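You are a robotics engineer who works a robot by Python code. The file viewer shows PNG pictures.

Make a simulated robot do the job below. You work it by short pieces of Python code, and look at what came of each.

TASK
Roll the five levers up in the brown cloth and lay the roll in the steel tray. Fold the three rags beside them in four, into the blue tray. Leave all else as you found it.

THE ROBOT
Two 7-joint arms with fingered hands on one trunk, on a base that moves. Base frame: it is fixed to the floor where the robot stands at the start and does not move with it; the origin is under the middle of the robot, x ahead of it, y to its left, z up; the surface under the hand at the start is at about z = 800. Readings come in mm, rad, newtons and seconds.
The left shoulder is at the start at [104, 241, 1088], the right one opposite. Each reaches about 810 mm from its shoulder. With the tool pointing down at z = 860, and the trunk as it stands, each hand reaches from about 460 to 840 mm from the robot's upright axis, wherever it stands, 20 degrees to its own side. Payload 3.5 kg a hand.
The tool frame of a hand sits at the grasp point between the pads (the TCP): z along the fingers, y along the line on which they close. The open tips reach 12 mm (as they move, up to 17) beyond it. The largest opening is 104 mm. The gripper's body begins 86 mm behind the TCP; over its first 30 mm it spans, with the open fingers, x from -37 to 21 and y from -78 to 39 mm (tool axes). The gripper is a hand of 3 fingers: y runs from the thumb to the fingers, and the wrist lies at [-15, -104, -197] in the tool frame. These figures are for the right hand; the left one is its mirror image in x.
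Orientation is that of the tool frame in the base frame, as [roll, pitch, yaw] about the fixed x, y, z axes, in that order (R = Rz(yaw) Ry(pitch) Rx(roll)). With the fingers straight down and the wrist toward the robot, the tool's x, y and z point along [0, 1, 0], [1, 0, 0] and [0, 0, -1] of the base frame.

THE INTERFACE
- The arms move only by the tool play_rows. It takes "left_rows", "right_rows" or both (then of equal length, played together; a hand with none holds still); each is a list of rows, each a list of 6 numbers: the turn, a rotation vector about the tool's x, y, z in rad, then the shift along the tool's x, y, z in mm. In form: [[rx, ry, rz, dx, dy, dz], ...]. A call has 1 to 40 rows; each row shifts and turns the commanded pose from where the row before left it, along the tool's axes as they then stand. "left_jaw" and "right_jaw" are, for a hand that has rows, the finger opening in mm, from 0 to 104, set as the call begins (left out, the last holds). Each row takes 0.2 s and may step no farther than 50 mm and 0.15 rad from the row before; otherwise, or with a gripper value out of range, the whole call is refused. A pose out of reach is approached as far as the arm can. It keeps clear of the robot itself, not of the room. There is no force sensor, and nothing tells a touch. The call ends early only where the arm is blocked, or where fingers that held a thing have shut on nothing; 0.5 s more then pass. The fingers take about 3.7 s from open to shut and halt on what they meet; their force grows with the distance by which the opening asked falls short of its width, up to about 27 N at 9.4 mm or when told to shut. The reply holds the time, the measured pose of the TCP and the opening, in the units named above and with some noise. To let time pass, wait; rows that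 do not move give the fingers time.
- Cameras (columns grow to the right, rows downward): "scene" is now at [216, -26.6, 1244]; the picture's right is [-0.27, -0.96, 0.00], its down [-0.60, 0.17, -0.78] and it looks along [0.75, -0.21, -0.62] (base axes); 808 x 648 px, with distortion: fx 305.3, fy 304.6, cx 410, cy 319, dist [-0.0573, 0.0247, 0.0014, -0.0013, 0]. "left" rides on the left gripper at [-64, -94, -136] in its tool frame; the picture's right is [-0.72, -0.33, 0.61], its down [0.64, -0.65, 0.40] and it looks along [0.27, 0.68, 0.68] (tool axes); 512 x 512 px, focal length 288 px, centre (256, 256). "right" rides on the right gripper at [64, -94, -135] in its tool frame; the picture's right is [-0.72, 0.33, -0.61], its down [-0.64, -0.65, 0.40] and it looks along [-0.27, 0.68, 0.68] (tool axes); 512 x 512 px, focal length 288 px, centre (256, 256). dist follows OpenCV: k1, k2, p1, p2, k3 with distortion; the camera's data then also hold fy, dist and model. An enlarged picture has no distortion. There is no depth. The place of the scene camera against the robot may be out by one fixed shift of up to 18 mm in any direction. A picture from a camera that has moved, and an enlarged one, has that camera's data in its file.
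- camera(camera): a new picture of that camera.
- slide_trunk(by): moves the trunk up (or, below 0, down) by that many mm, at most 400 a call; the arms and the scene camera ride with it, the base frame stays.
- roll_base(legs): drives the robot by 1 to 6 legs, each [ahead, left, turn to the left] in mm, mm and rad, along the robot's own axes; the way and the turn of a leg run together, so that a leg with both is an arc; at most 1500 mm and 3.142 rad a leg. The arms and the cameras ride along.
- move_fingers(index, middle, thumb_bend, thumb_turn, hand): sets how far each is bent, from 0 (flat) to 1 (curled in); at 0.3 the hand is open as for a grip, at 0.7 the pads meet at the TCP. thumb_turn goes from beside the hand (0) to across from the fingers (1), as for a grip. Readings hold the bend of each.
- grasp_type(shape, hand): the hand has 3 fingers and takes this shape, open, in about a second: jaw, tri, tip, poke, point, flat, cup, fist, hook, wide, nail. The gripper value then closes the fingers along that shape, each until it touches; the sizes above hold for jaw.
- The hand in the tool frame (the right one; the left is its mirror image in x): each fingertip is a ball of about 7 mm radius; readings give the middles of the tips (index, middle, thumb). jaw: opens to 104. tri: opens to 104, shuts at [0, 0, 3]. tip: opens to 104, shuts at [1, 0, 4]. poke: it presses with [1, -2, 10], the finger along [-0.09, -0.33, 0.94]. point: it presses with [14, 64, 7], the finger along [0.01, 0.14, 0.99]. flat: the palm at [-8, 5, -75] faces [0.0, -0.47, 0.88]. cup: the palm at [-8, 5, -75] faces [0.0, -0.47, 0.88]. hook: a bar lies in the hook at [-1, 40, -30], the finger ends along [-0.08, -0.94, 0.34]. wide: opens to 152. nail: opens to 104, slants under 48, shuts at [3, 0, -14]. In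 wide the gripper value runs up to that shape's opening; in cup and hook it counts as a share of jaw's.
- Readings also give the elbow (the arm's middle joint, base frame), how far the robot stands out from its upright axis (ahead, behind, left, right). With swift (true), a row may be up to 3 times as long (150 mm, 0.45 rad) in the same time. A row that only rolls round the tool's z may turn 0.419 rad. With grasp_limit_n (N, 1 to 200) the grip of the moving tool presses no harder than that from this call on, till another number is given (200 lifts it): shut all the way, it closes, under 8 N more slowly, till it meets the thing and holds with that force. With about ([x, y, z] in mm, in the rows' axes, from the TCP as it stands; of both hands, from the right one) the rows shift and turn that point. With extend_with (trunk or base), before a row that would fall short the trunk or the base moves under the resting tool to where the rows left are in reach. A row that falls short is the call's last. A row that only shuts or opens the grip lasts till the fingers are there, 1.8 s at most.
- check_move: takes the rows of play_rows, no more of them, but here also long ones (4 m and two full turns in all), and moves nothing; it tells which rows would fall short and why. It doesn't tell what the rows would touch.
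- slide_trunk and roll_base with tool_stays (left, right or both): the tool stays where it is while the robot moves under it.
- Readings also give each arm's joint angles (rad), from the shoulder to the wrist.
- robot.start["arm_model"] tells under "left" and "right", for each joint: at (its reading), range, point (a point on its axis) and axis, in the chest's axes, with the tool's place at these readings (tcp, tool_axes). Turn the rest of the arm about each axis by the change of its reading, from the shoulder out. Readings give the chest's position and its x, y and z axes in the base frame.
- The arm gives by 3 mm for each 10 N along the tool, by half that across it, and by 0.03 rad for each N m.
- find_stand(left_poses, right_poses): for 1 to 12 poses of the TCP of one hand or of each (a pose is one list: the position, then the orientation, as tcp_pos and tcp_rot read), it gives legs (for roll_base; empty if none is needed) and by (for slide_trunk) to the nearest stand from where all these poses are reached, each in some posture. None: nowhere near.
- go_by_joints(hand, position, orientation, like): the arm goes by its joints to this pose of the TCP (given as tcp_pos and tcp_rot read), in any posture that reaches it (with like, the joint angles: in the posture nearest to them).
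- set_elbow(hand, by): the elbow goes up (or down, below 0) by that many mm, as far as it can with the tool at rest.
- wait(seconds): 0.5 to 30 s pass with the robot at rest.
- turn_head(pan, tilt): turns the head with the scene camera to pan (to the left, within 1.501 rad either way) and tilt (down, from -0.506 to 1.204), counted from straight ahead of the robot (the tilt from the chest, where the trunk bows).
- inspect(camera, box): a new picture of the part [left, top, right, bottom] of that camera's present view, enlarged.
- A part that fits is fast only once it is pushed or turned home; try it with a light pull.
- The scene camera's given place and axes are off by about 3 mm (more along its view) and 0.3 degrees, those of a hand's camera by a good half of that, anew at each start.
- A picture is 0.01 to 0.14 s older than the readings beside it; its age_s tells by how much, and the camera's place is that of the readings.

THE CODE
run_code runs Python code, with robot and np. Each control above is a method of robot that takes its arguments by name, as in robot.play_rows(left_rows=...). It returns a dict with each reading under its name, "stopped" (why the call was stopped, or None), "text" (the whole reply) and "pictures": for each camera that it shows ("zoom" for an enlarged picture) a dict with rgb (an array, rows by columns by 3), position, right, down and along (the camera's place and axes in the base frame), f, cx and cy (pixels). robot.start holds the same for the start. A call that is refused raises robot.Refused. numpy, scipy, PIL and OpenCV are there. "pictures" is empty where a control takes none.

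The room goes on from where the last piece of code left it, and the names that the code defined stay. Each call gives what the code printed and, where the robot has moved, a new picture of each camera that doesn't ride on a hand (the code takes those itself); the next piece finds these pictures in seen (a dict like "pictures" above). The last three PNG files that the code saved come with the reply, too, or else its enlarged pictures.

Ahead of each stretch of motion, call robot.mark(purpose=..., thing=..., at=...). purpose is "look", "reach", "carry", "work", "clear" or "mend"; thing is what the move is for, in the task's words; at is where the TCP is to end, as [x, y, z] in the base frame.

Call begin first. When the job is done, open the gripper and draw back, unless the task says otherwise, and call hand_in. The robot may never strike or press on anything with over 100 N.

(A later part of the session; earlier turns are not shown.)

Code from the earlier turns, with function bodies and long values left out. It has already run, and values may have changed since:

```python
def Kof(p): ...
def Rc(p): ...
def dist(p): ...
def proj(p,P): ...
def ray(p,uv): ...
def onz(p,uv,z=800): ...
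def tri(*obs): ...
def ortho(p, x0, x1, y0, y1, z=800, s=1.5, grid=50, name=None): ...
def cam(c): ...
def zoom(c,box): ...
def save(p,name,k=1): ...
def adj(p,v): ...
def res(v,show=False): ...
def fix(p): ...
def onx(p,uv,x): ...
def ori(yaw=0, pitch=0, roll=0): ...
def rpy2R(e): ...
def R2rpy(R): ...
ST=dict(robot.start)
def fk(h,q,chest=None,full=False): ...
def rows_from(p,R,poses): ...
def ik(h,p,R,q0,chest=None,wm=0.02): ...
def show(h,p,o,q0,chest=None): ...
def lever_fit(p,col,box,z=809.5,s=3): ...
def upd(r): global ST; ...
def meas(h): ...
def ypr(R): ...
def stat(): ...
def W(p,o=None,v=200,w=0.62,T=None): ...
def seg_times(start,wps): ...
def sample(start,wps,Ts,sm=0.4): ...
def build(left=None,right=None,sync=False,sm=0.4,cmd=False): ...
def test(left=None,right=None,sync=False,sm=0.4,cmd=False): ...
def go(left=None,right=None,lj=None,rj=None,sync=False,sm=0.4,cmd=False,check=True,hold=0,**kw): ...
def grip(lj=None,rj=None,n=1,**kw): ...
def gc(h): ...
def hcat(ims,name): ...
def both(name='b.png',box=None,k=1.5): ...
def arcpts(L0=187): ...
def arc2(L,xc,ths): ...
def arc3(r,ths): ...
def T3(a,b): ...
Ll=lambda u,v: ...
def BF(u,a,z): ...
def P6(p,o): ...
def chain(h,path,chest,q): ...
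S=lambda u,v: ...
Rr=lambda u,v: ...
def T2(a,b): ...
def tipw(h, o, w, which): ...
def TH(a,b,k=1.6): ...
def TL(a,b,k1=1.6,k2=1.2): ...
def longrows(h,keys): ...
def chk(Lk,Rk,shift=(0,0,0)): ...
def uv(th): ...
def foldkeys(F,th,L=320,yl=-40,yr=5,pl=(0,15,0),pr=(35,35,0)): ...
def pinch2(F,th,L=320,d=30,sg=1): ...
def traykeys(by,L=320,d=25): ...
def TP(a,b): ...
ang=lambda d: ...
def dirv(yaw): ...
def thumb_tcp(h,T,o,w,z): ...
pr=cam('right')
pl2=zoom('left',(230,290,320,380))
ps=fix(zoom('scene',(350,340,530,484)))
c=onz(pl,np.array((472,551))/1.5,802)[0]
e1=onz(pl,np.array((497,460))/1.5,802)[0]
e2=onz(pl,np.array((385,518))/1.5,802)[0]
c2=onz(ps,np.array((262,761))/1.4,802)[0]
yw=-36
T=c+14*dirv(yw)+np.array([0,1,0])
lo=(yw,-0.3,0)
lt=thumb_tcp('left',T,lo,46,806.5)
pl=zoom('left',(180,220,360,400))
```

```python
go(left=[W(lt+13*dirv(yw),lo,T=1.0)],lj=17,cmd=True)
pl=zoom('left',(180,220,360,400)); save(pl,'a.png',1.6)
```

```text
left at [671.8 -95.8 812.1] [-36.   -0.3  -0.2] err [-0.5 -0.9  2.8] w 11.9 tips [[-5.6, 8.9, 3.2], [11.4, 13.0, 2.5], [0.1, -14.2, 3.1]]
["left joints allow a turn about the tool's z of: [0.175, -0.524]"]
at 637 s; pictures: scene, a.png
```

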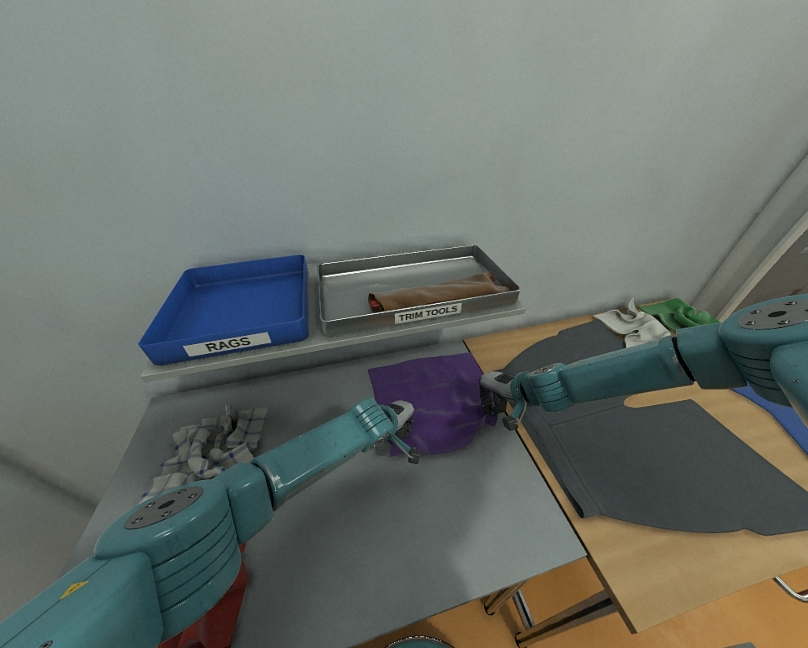

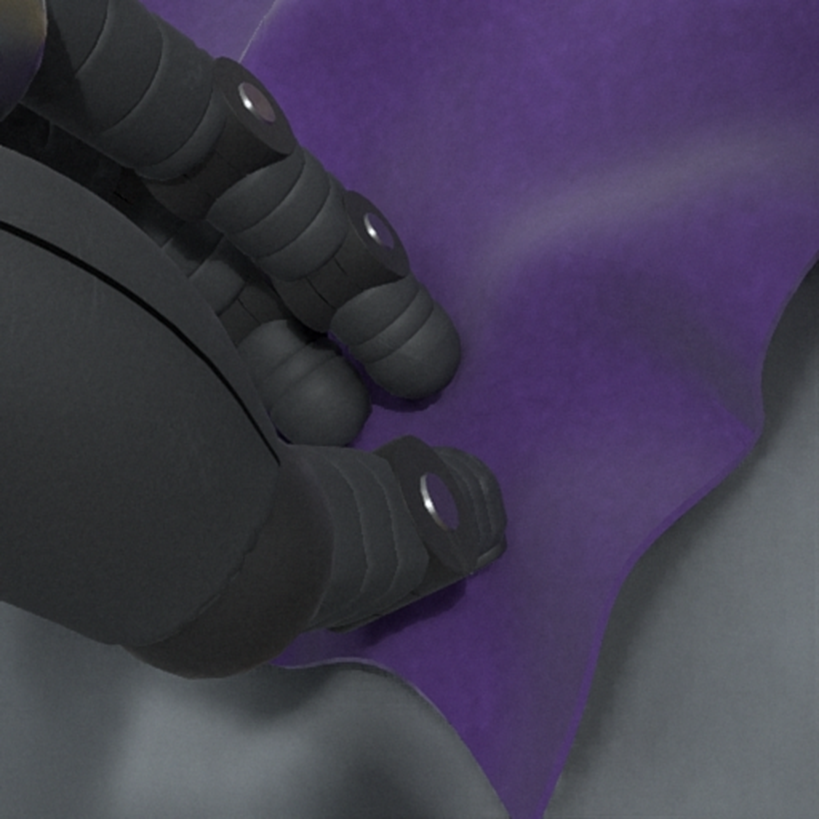

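```python
go(left=[W(lt+10*dirv(yw)+[0,0,14],(yw,0.2,0),T=0.4),W(lt-4*dirv(yw)+[0,0,18],(yw,0.2,0),T=0.8)],lj=46,cmd=True,hold=1)
pl=zoom('left',(180,230,380,430)); save(pl,'a.png',1.6)
print({k:ST[k] for k in ('left_bend','left_fingertips')})
```

```text
left at [657.9 -85.3 827.2] [-36.    0.2   0. ] err [-0.6 -0.4 -0.1] w 45.3 tips [[-5.9, 30.0, 5.4], [10.6, 29.6, 3.8], [-0.3, -31.7, 2.7]]
["left joints allow a turn about the tool's z of: [0.349, -0.873]"]
{'left_bend': [0.52, 0.52, 0.52, 1.0], 'left_fingertips': [[-5.9, 30.0, 5.4], [10.6, 29.6, 3.8], [-0.3, -31.7, 2.7]]}
at 639 s; pictures: scene, a.png
```

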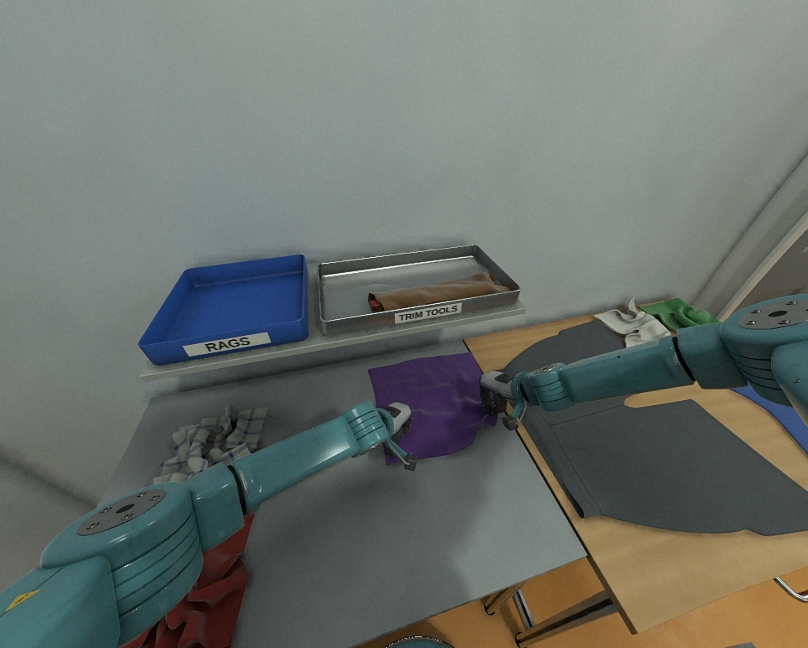

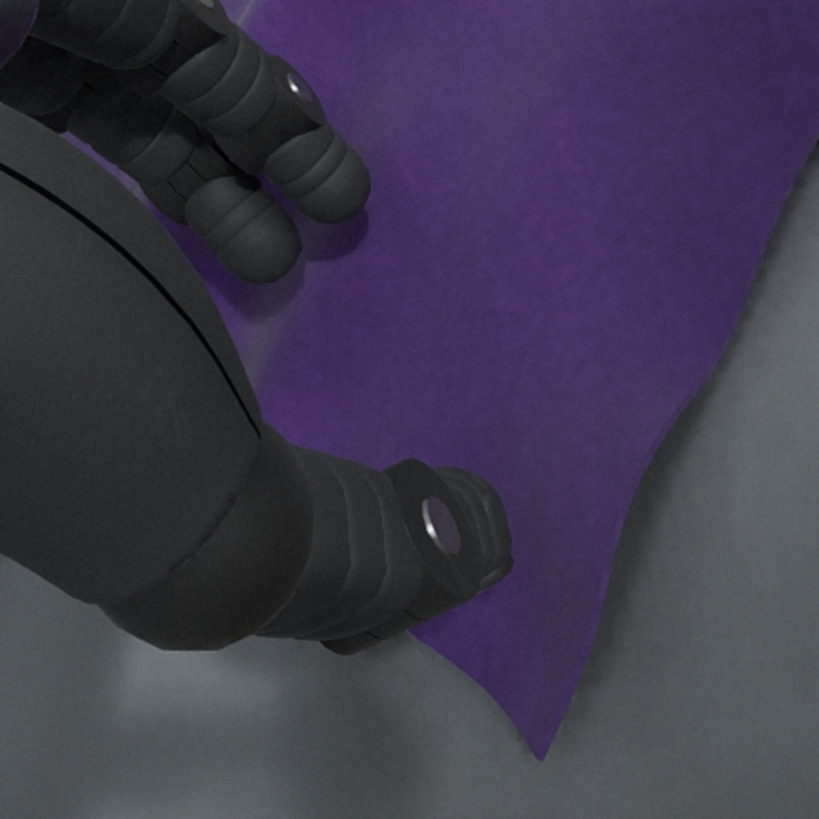

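```python
c=onz(pl,np.array((541,760))/1.6,802)[0]; print(c)
T=c+11*dirv(yw)+np.array([0,0.7,0])
lo=(yw,0.1,0)
lt=thumb_tcp('left',T,lo,47,805.2); print(lt)
go(left=[W(lt+[0,0,12],lo,v=50),W(lt,lo,v=30)],sm=0.2)
pl=zoom('left',(180,220,360,400)); save(pl,'a.png',1.3)
go(left=[W(lt+13*dirv(yw),(yw,0.6,0),T=0.9)],lj=20,cmd=True)
pl=zoom('left',(180,220,360,400)); save(pl,'b.png',1.6)
```

```text
[621.6 -43.9 802. ]
[655.9 -68.2 808.3]
left at [656.9 -68.6 812.5] [-36.    0.1   0. ] err [ 1.  -0.4  4.2] w 46.0 tips [[-5.9, 30.0, 5.4], [10.6, 29.6, 3.8], [0.3, -32.6, 2.9]]
["left joints allow a turn about the tool's z of: [0.175, -0.873]"]
left at [666.4 -76.6 812. ] [-36.1   0.7   0. ] err [-0.1 -0.8  3.7] w 13.2 tips [[-6.0, 8.8, 3.4], [10.8, 11.0, 3.5], [0.2, -14.9, 2.2]]
["left joints allow a turn about the tool's z of: [0.175, -0.873]"]
at 643 s; pictures: scene, a.png, b.png
```

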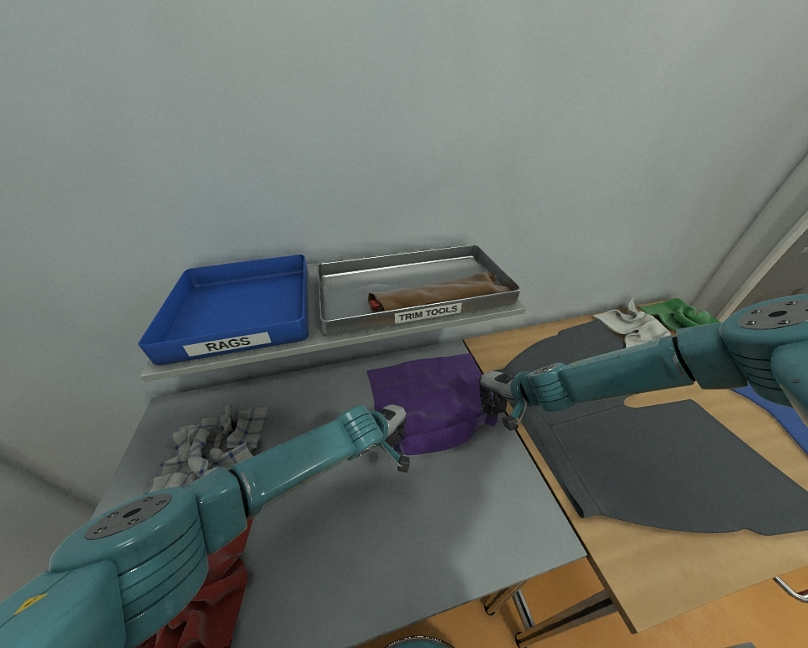

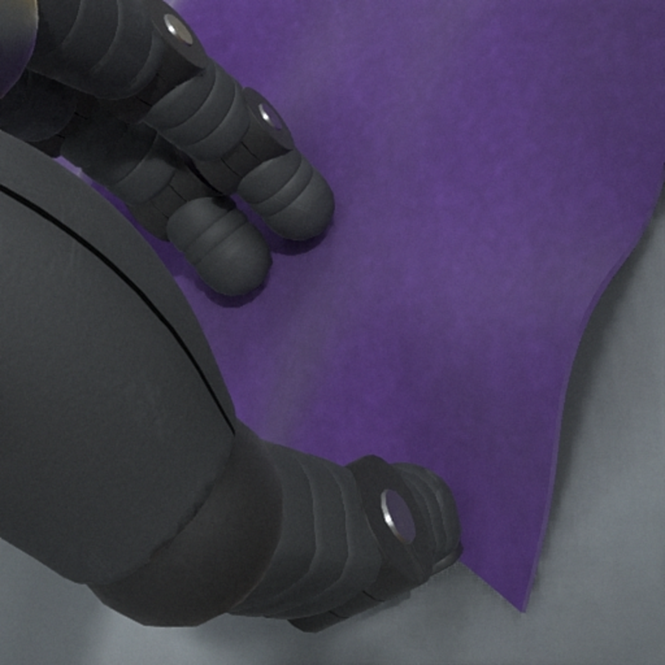

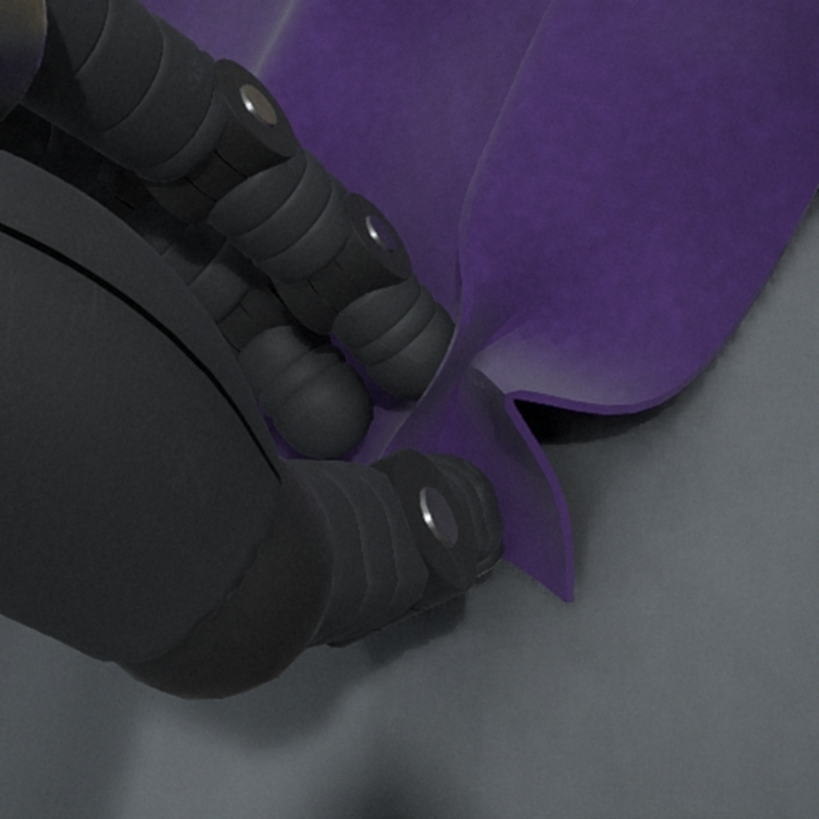

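```python
go(left=[W(lt+15*dirv(yw)+[0,0,1],(yw,0.5,0),T=0.6)],lj=0,cmd=True,hold=2,grasp_limit_n=18)
pl=zoom('left',(180,220,360,400)); save(pl,'a.png',1.3)
robot.mark(purpose='carry',thing='purple rag (lifted by two corners)',at=[645,-60,860])
go(left=[W((665,-75,830),(yw,0),v=60),W((645,-62,860),(-35,0),v=110)])
pl=cam('left'); save(pl,'b.png',1.6)
```

```text
left at [668.6 -77.8 811.4] [-36.1   0.9  -0. ] err [ 0.5 -0.8  2.1] w 4.0 tips [[-4.5, 4.9, 3.1], [11.1, 3.5, 2.3], [-0.6, -6.0, 0.4]]
["left joints allow a turn about the tool's z of: [0.175, -0.873]"]
left at [645.6 -61.1 858.1] [-35.   -0.6   0. ] err [ 0.6  0.9 -1.9] w 0.0 tips [[-4.9, 5.0, 5.1], [9.8, 3.9, 3.1], [-0.2, -6.2, 2.0]]
["left joints allow a turn about the tool's z of: [0.524, -1.396]"]
at 647 s; pictures: scene, a.png, b.png
```

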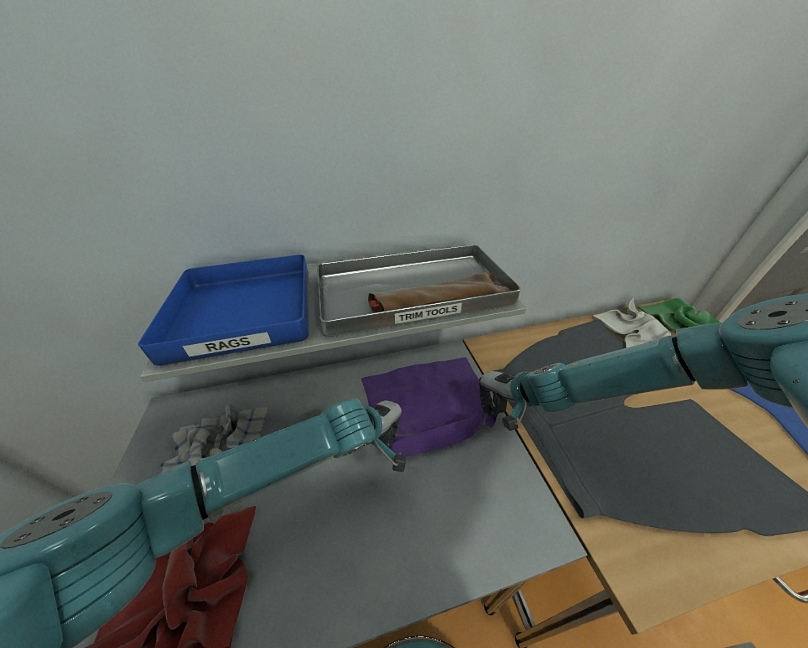

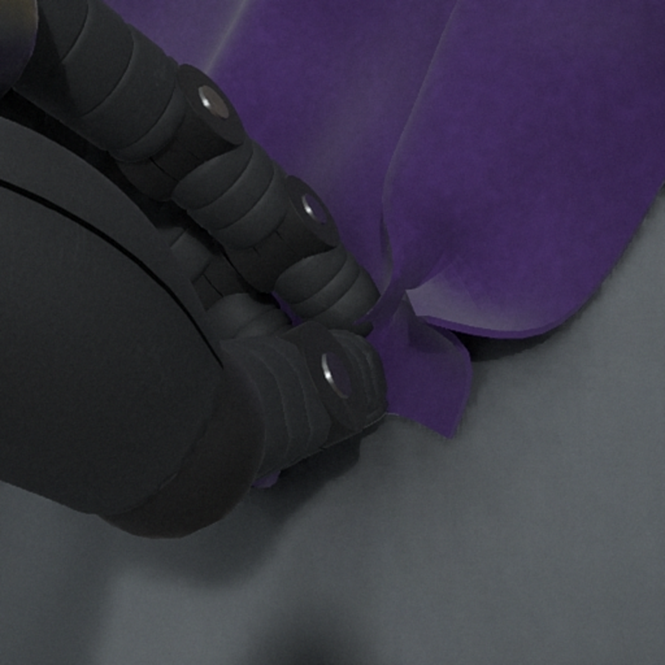

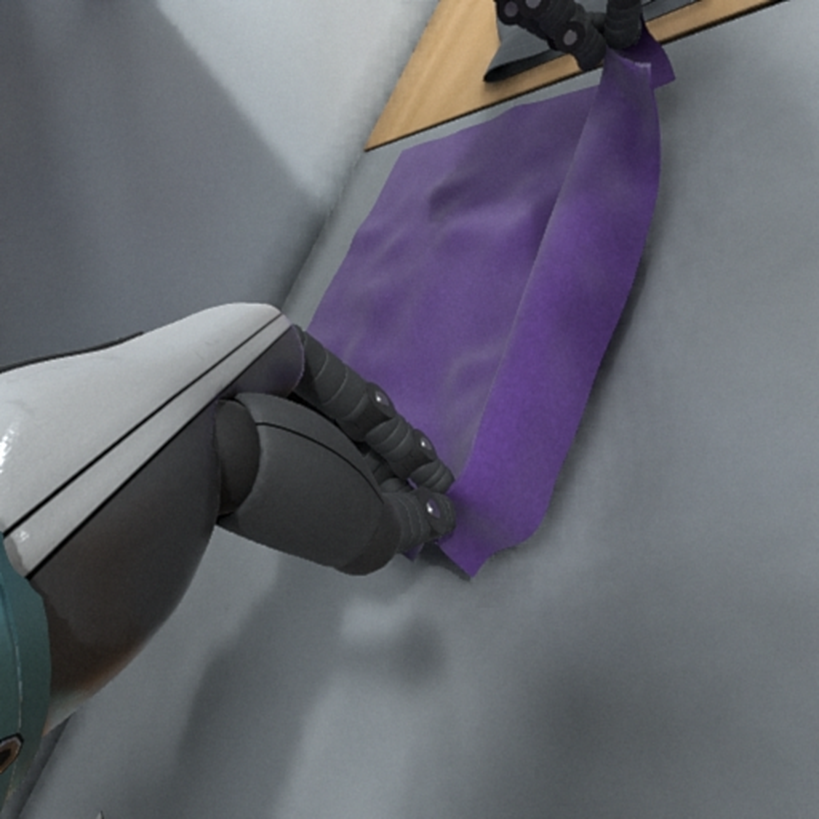

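```python
def pair(c,th,z,h,yl,yr,pl_=0,pr_=0,dz=0,**kw):
    u,v=uv(th); c=np.array([c[0],c[1],z],float)
    return W(c+h*v+[0,0,dz],(th+yl,pl_),**kw),W(c-h*v-[0,0,dz],(th+yr,pr_),**kw)
def go2(prs,**kw):
    return go(left=[a for a,b in prs],right=[b for a,b in prs],sync=True,**kw)
YL,YR=-39,7
robot.mark(purpose='carry',thing='purple rag (lifted to hang)',at=[463,13,1105])
go2([pair((600,-155),12,925,124,YL,YR,0,15,v=170),pair((558,-112),28,1030,126,YL,YR,0,28,v=190),pair((545,-82),40,1105,127,YL,YR,0,33,v=150)])
upd(robot.turn_head(pan=-0.05,tilt=0.85))
p=fix(cam('scene')); save(p,'c.png',1.5)
both('a.png')
```

```text
left at [ 462.4   16.1 1104.2] [ 0.9  0.1 -0.3] err [-1.   0.8 -0.8] w 0.0 tips [[-1.7, 3.5, 3.5], [11.3, 3.0, 2.7], [1.4, -6.5, 2.3]]
right at [ 625.8 -178.9 1104.2] [47.2 33.  -0.3] err [-0.8  0.4 -0.8] w 0.0 tips [[6.8, 0.6, 3.0], [-9.6, -0.6, 3.1], [0.3, -13.3, 3.2]]
["left joints allow a turn about the tool's z of: [0.175, 0.0]", "right joints allow a turn about the tool's z of: [2.443, -5.061]"]
at 651 s; pictures: scene, c.png, a.png
```

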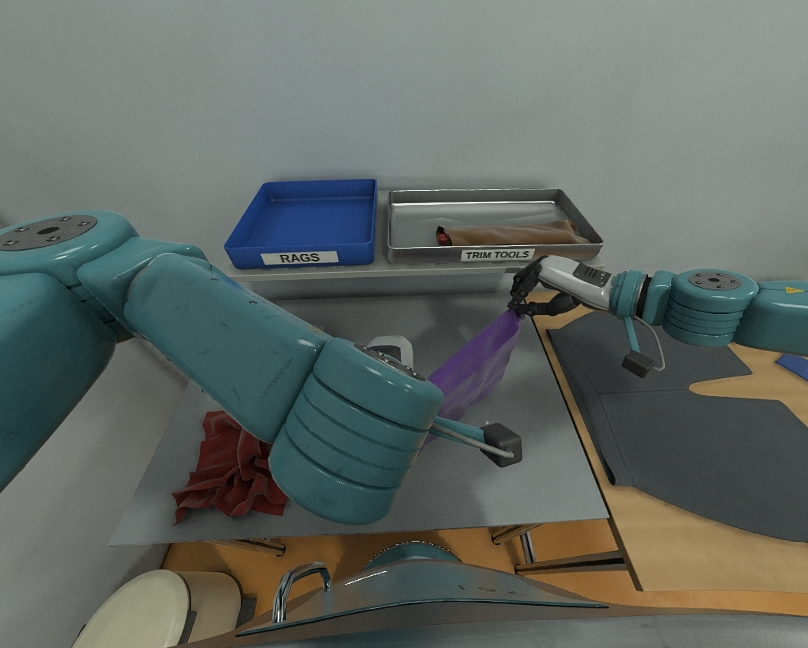

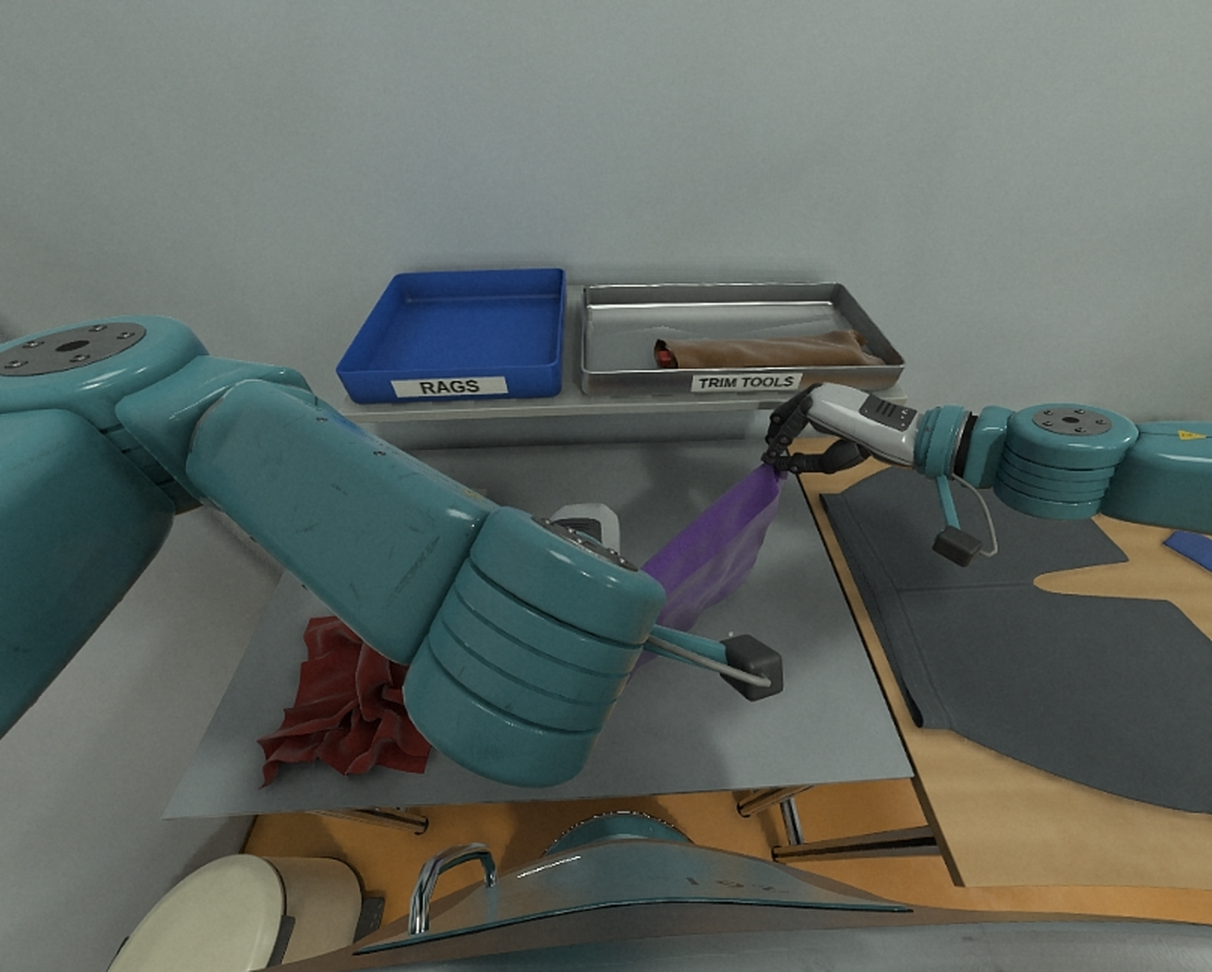

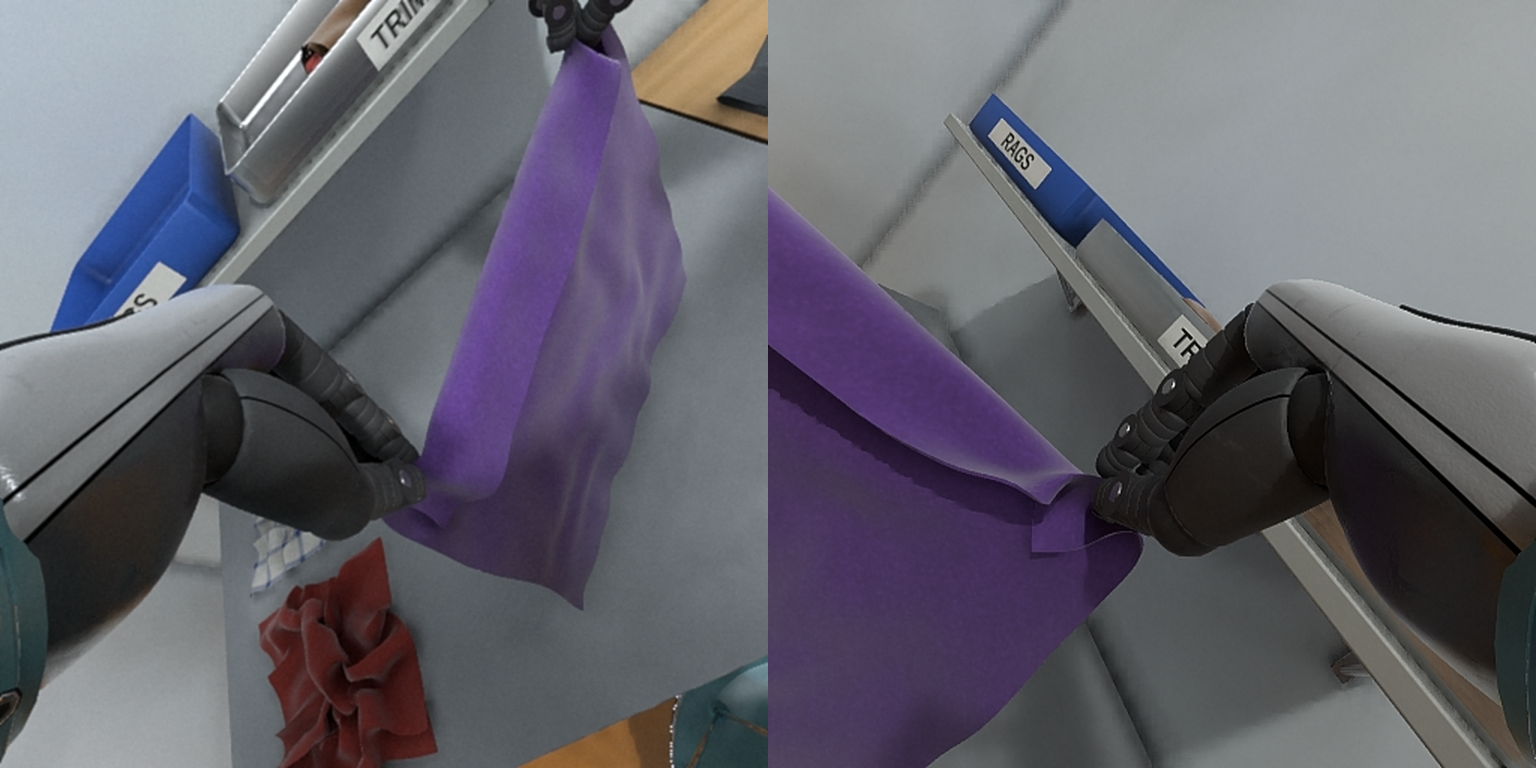

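```python
pl=cam('left')
def onplane(p,uvp,P0,n):
    d=np.array(ray(p,np.array(uvp))).reshape(-1)[-3:]; o=np.array(p['position'])
    return o+d*((np.array(P0)-o)@n)/(d@n)
u,v=uv(40)
for q in [(583,609),(686,280),(640,420)]: print(np.round(onplane(pl,np.array(q)/1.5,(545,-82,0),u)), np.round(onz(pl,np.array(q)/1.5,801)[0]))
print(tri((pl,np.array((686,280))/1.5),(p,np.array((752,573))/1.5)))
ps=fix(zoom('scene',(470,270,570,350)))
from PIL import Image,ImageDraw
im=Image.fromarray(ps['rgb']); d=ImageDraw.Draw(im)
pp_,R_=meas('right')[:2]
for t in ST['right_fingertips']:
    q=proj(ps,pp_+R_@np.array(t))[0]; r=7*ps['f']/np.linalg.norm(pp_-ps['position']); d.ellipse([q[0]-r,q[1]-r,q[0]+r,q[1]+r],outline='yellow')
im.save('a.png')
for P in [(736,-331,801)]: pass
print('bench near edge',onz(p,np.array((912,777))/1.5,800.5),onz(p,np.array((165,817))/1.5,800.5))
print('blue tray rim',onz(p,np.array((338,370))/1.5,1174),onz(p,np.array((562,364))/1.5,1174),onz(p,np.array((564,269))/1.5,1174),onz(p,np.array((396,274))/1.5,1174))
```

```text
[437.  46. 821.] [441.  51. 801.]
[ 673. -235.  749.] [ 641. -215.  801.]
[553. -91. 793.] [549. -91. 801.]
(array([ 705.2, -261.2,  698.9]), array([6.7, 6.7]))
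bench near edge [[ 358.6 -358.3  800.5]] [[371.3 526.3 800.5]]
blue tray rim [[ 701.2  274.4 1174. ]] [[ 696.3   43.  1174. ]] [[ 921.7   45.5 1174. ]] [[ 923.6  273.9 1174. ]]
at 651 s; pictures: a.png
```

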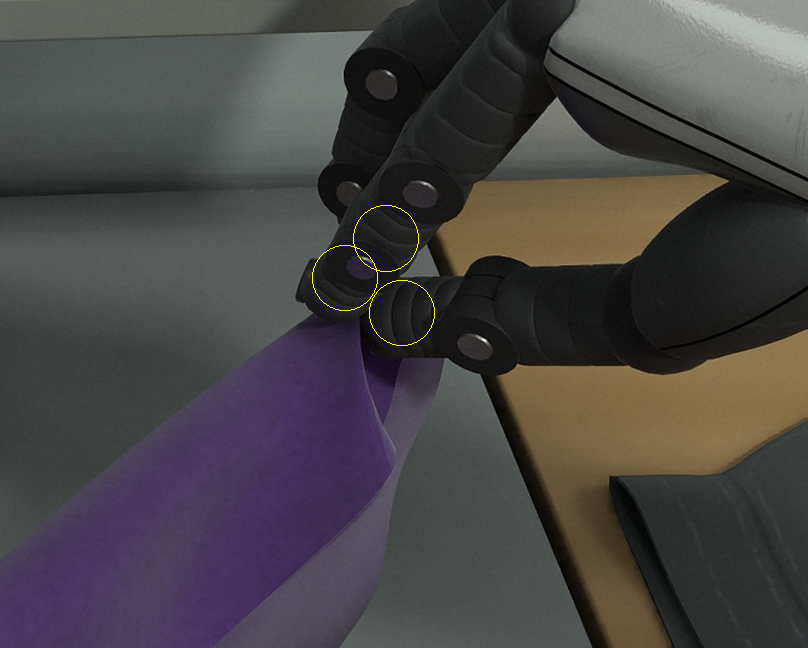

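```python
def handpts(h,w=0):
    s=1 if h=='right' else -1
    P=[((6,w/2+7,4),8),((-11,w/2+7,4),8),((0,-w/2-8,3),9),((10,w/2+22,-45),11),((-16,w/2+22,-45),11),((12,28,-92),12),((-26,28,-92),12),((10,20,-116),14),((-26,20,-116),14),
       ((-10,-20,-125),28),((-15,-75,-148),44),((-15,-104,-197),56),((64,-94,-135),22),((0,-w/4-47,-52),15),((0,-w/2-22,-24),13),((-8,-58,-95),24)]
    return [(np.array([s*p[0],p[1],p[2]],float),r) for p,r in P]
def boxd(q,lo,hi):
    d=np.maximum(np.maximum(np.array(lo)-q,q-np.array(hi)),0); return np.linalg.norm(d)
SHELF=[((680,-345,1115),(970,293,1129)),((692,-337,1129),(890,24,1164))]
BLUE=[((692,43,1129),(702,278,1174)),((916,43,1129),(926,278,1174)),((692,40,1129),(926,50,1174)),((692,270,1129),(926,280,1174))]
def clear(h,keys,w=0,n=12,boxes=None):
    boxes=boxes or SHELF+BLUE; best=(1e9,)
    for (p0,o0),(p1,o1) in zip(keys[:-1],keys[1:]):
        o0=np.array(list(o0)+[0]*(3-len(o0)),float); o1=np.array(list(o1)+[0]*(3-len(o1)),float)
        for t in np.linspace(0,1,n):
            p=np.array(p0)*(1-t)+np.array(p1)*t; R=ori(*(o0*(1-t)+o1*t))
            for i,(q,r) in enumerate(handpts(h,w)):
                Q=p+R@q; d=min(boxd(Q,*b) for b in boxes)-r
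                if d<best[0]: best=(round(d),i,np.round(p))
    return best
def pk(c,th,z,h,yl,yr,pl_=0,pr_=0):
    u,v=uv(th); c=np.array([c[0],c[1],z],float)
    return (c+h*v,(th+yl,pl_)),(c-h*v,(th+yr,pr_))
C0=np.array([545,-82,0.])
for pr_,lag in ((33,0),(50,0),(50,20),(58,15),(62,20)):
    K=[pk(C0,40,1105,127,YL,YR,0,33),pk(C0+28*u,40,1105-28-lag*.4,127,YL,YR,0,(33+pr_)/2+5),pk(C0+85*u,40,1105-85-lag,127,YL,YR,5,pr_),pk(C0+190*u,40,925,127,YL,YR,10,pr_-10)]
    print(pr_,lag,clear('right',[k[1] for k in K]),[t[:170] for t in chk([k[0] for k in K[1:]],[k[1] for k in K[1:]]).split('\n') if 'fingertips' not in t])
```

```text
33 0 (-14, 8, array([ 699., -119., 1011.])) ['every row is in reach']
50 0 (0, 6, array([ 688., -128., 1025.])) ['every row is in reach']
50 20 (9, 6, array([ 676., -138., 1025.])) ['every row is in reach']
58 15 (16, 6, array([ 676., -138., 1029.])) ['every row is in reach']
62 20 (21, 4, array([ 656., -155., 1056.])) ['every row is in reach']
at 651 s; pictures: scene
```

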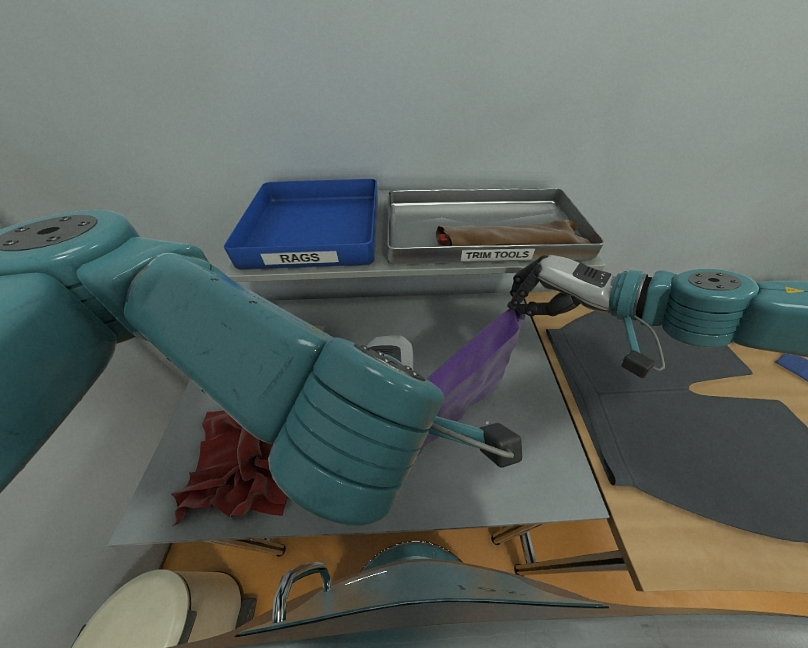

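```python
robot.mark(purpose='work',thing='purple rag (first fold: lower half laid)',at=[609,137,925])
go2([pair(C0+28*u,40,1070,127,YL,YR,0,52,v=80),pair(C0+85*u,40,1001,127,YL,YR,5,62,v=110),pair(C0+190*u,40,925,127,YL,YR,10,50,v=120)],cmd=True)
ps=fix(zoom('scene',(310,300,590,524))); save(ps,'b.png',1.5)
both('a.png')
```

```text
left at [608.  136.9 924. ] [ 1.1  9.8 -0.1] err [-0.9 -0.5 -1. ] w 0.0 tips [[-1.7, 3.5, 3.5], [12.2, 2.6, 3.1], [0.4, -6.8, 2.1]]
right at [771.5 -56.3 924.8] [47.2 50.2 -0.1] err [-0.7  0.9 -0.2] w 0.0 tips [[7.3, -1.0, 2.6], [-9.6, -0.6, 3.1], [0.3, -13.3, 3.2]]
["left joints allow a turn about the tool's z of: [6.283, -1.571]", "right joints allow a turn about the tool's z of: [1.745, -0.698]"]
at 655 s; pictures: scene, b.png, a.png
```

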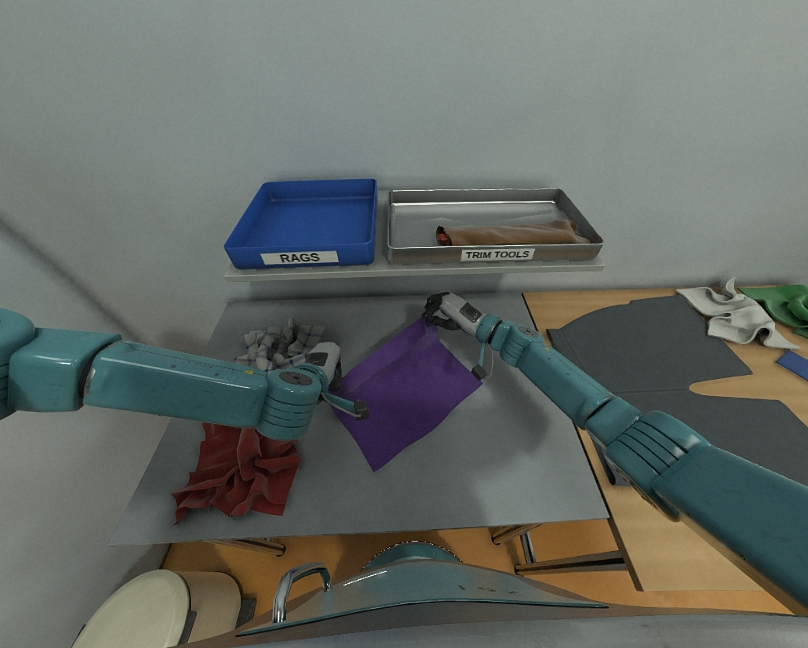

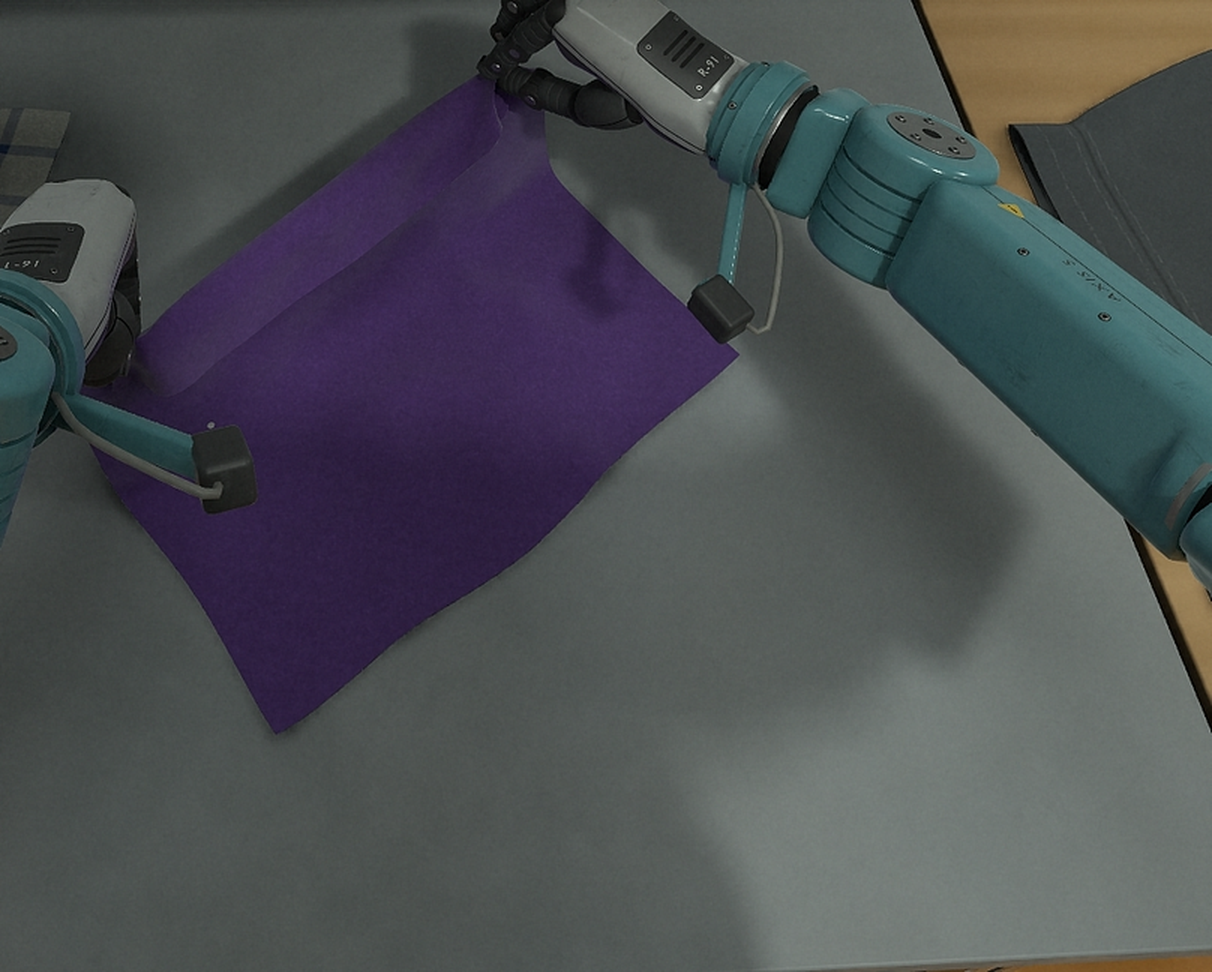

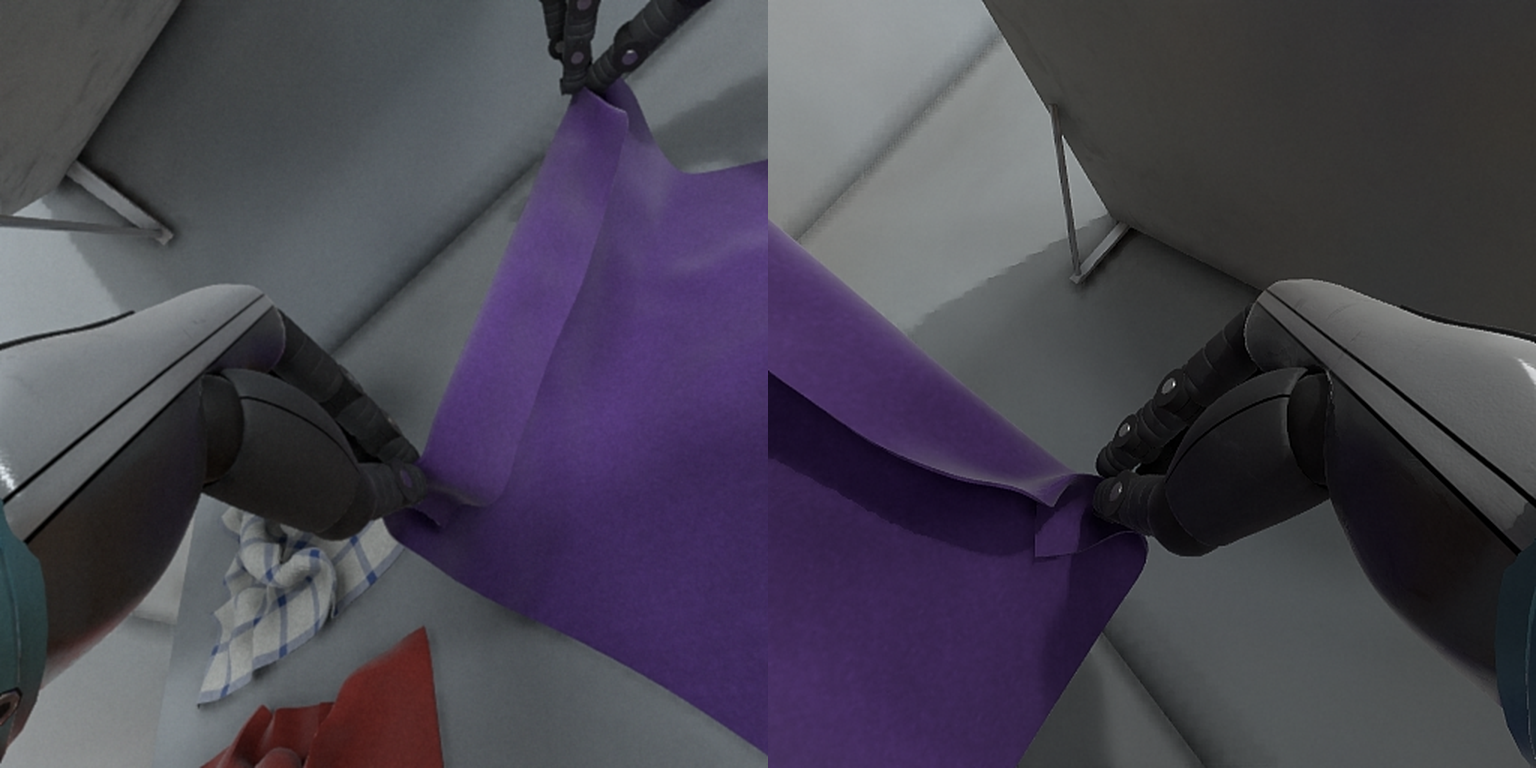

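```python
S=lambda q,z=802,k=1.5:onz(ps,np.array(q)/k,z)[0]
A=S((277,733)); B=S((738,354)); print(A,B,np.linalg.norm(A-B),ang(A-B)-90)
for q in [(200,600),(130,510),(560,185),(650,270),(520,560),(410,632),(620,460)]:
    P=S(q); print(q,np.round(P),'uv',round((P-A)@u),round((P-A)@v))
for h in('left','right'):
    P=meas(h)[0]; print(h,round((P-A)@u),round((P-A)@v))
print('B',round((B-A)@u),round((B-A)@v))
pl=cam('left'); pr=cam('right')
# hem's lower edge and corner tips
print(tri((pl,np.array((627,115))/1.5),(pr,np.array((1050-768,505))/1.5)),meas('right')[0])
print(tri((pl,np.array((495,495))/1.5),(ps,np.array((175,395))/1.5)),meas('left')[0])
```

```text
[464.9  71.2 802. ] [ 648.5 -184.7  802. ] 314.8873679018864 35.668188569510335
(200, 600) [528. 111. 802.] uv 73 -10
(130, 510) [576. 150. 802.] uv 135 -11
(560, 185) [772. -99. 802.] uv 126 -328
(650, 270) [ 707. -144.  802.] uv 47 -321
(520, 560) [539. -50. 802.] uv -21 -140
(410, 632) [507.   8. 802.] uv -9 -76
(620, 460) [ 589. -108.  802.] uv -20 -217
left 152 -42
right 153 -295
B -24 -314
(array([743.7, -54.2, 896.8]), array([1.4, 1.4])) [771.5 -56.3 924.8]
(array([583.3, 111.3, 908.9]), array([0.2, 0.2])) [608.  136.9 924. ]
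at 655 s; pictures: none, as the robot has not moved
```

```python
th1=35.5; u1,v1=uv(th1); M=(A+B)/2+2.5*v1; M[2]=0
robot.mark(purpose='work',thing='purple rag (first fold: edge onto edge)',at=[float(x) for x in (M+37*u1+127*v1+[0,0,817])])
prs=[pair(M+120*u1,38,908,127,YL,YR,6,32,v=110),pair(M+66*u1,36.5,873,127,YL,YR,3,12,v=110),pair(M+33*u1,th1,840,127,YL,YR,0,3,v=80),pair(M+36*u1,th1,818,127,YL,YR,0,0,v=40)]
go2(prs,cmd=True)
ps=fix(zoom('scene',(310,300,590,524))); save(ps,'b.png',1.5)
both('a.png')
```

```text
left at [510.1  68.2 817.2] [-3.2  0.1 -0.2] err [-0.7 -1.4 -0.8] w 0.0 tips [[-1.7, 3.5, 3.5], [12.2, 2.6, 3.1], [0.4, -6.1, 2.2]]
right at [ 658.3 -136.8  818.4] [42.5  0.1  0. ] err [0.  0.4 0.4] w 0.0 tips [[7.3, -1.0, 2.6], [-9.6, -0.6, 3.1], [-1.2, -11.9, 3.6]]
["left joints allow a turn about the tool's z of: [6.283, -1.745]", "right joints allow a turn about the tool's z of: [2.443, -1.047]"]
at 659 s; pictures: scene, b.png, a.png
```

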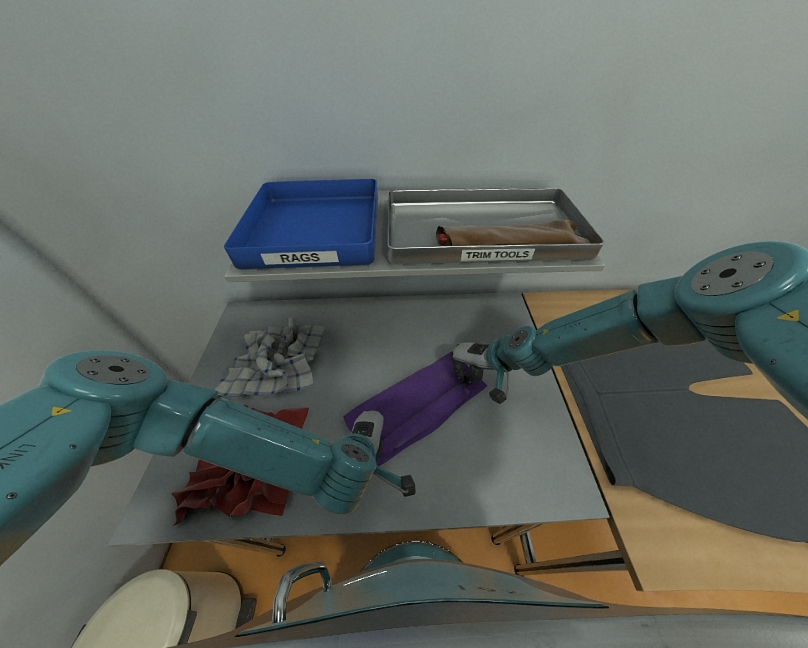

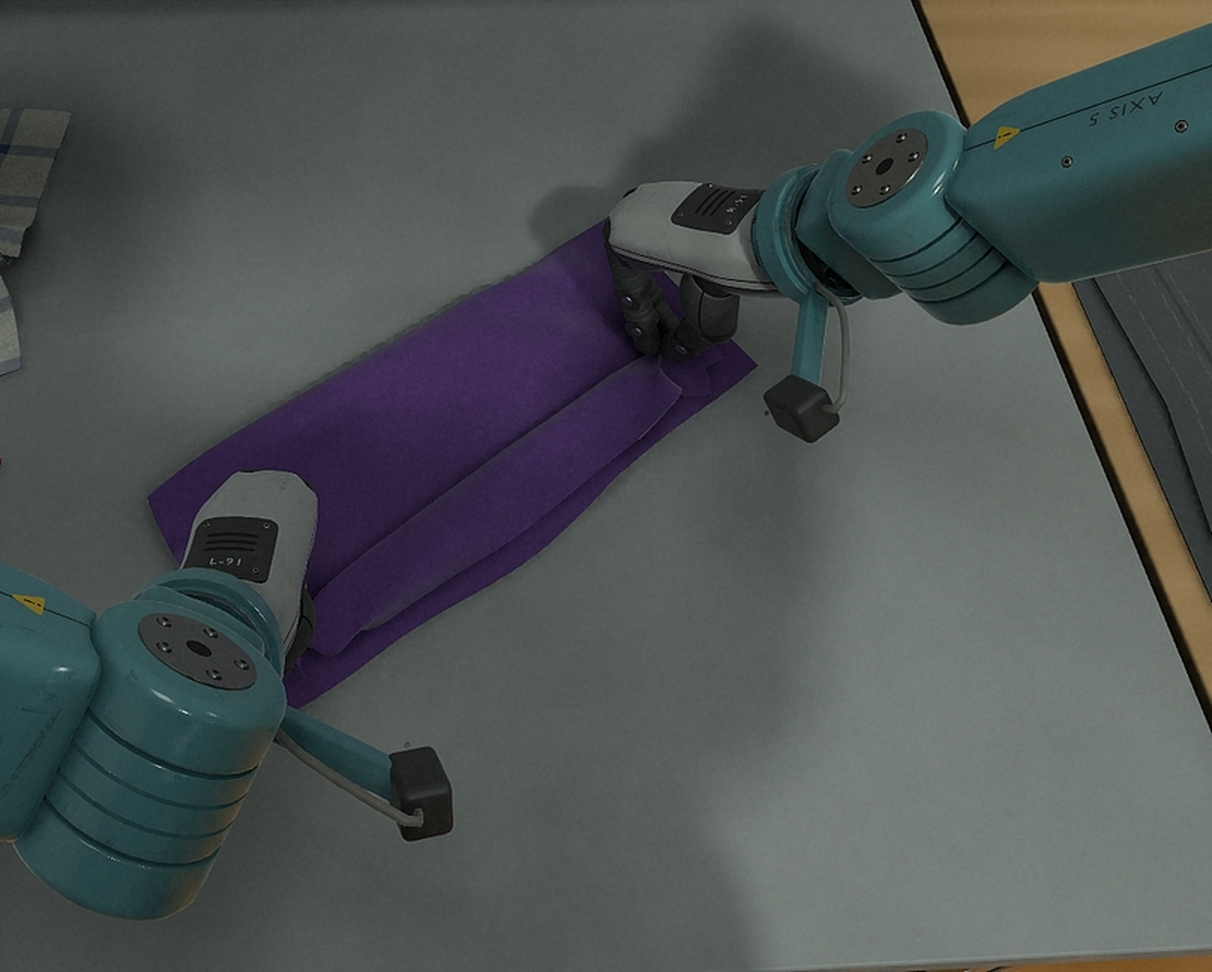

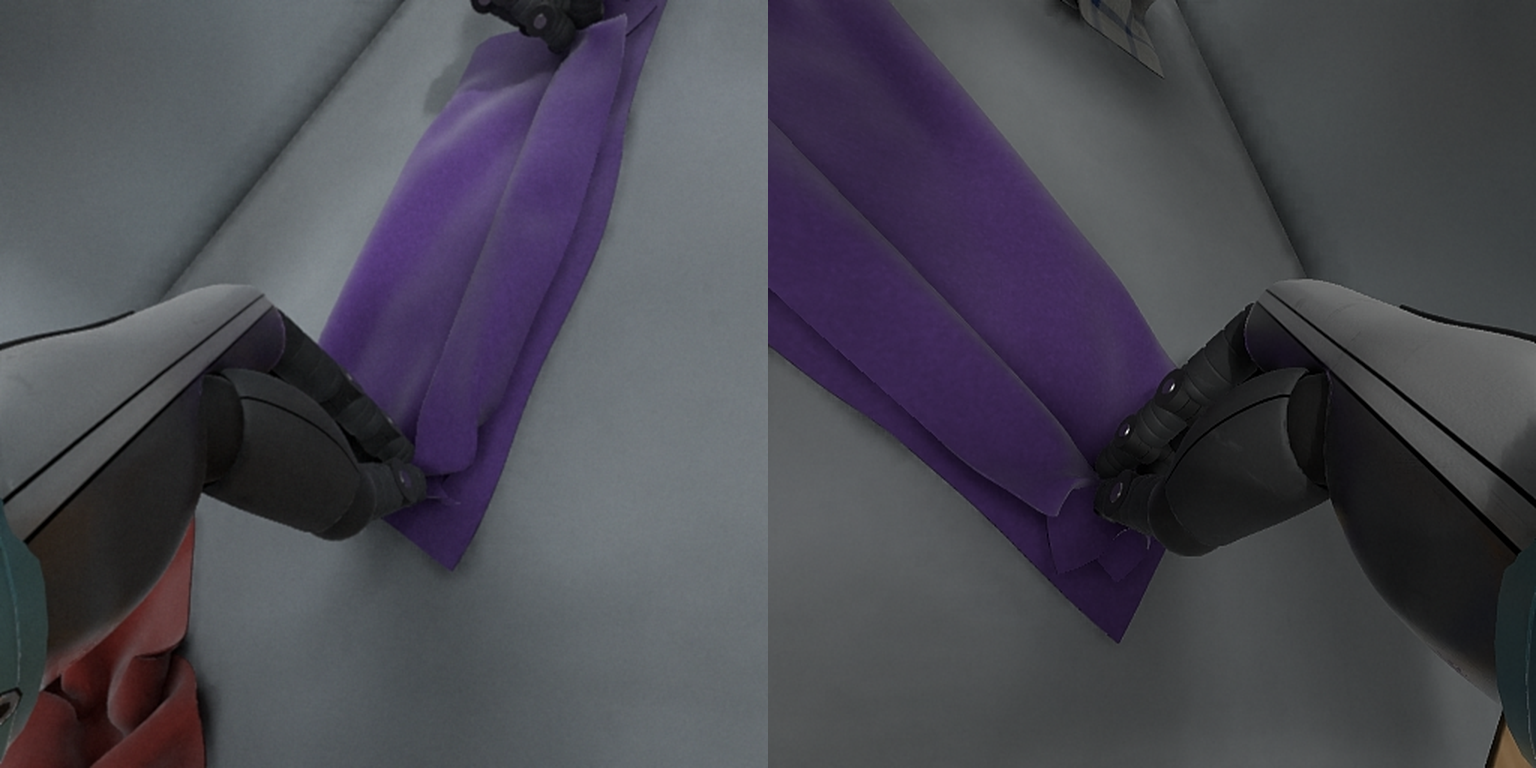

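```python
pl=zoom('left',(230,260,360,390)); pr=zoom('right',(160,295,300,435))
save(pl,'a.png',1.5); save(pr,'b.png',1.5)
```

```text
at 659 s; pictures: a.png, b.png
```

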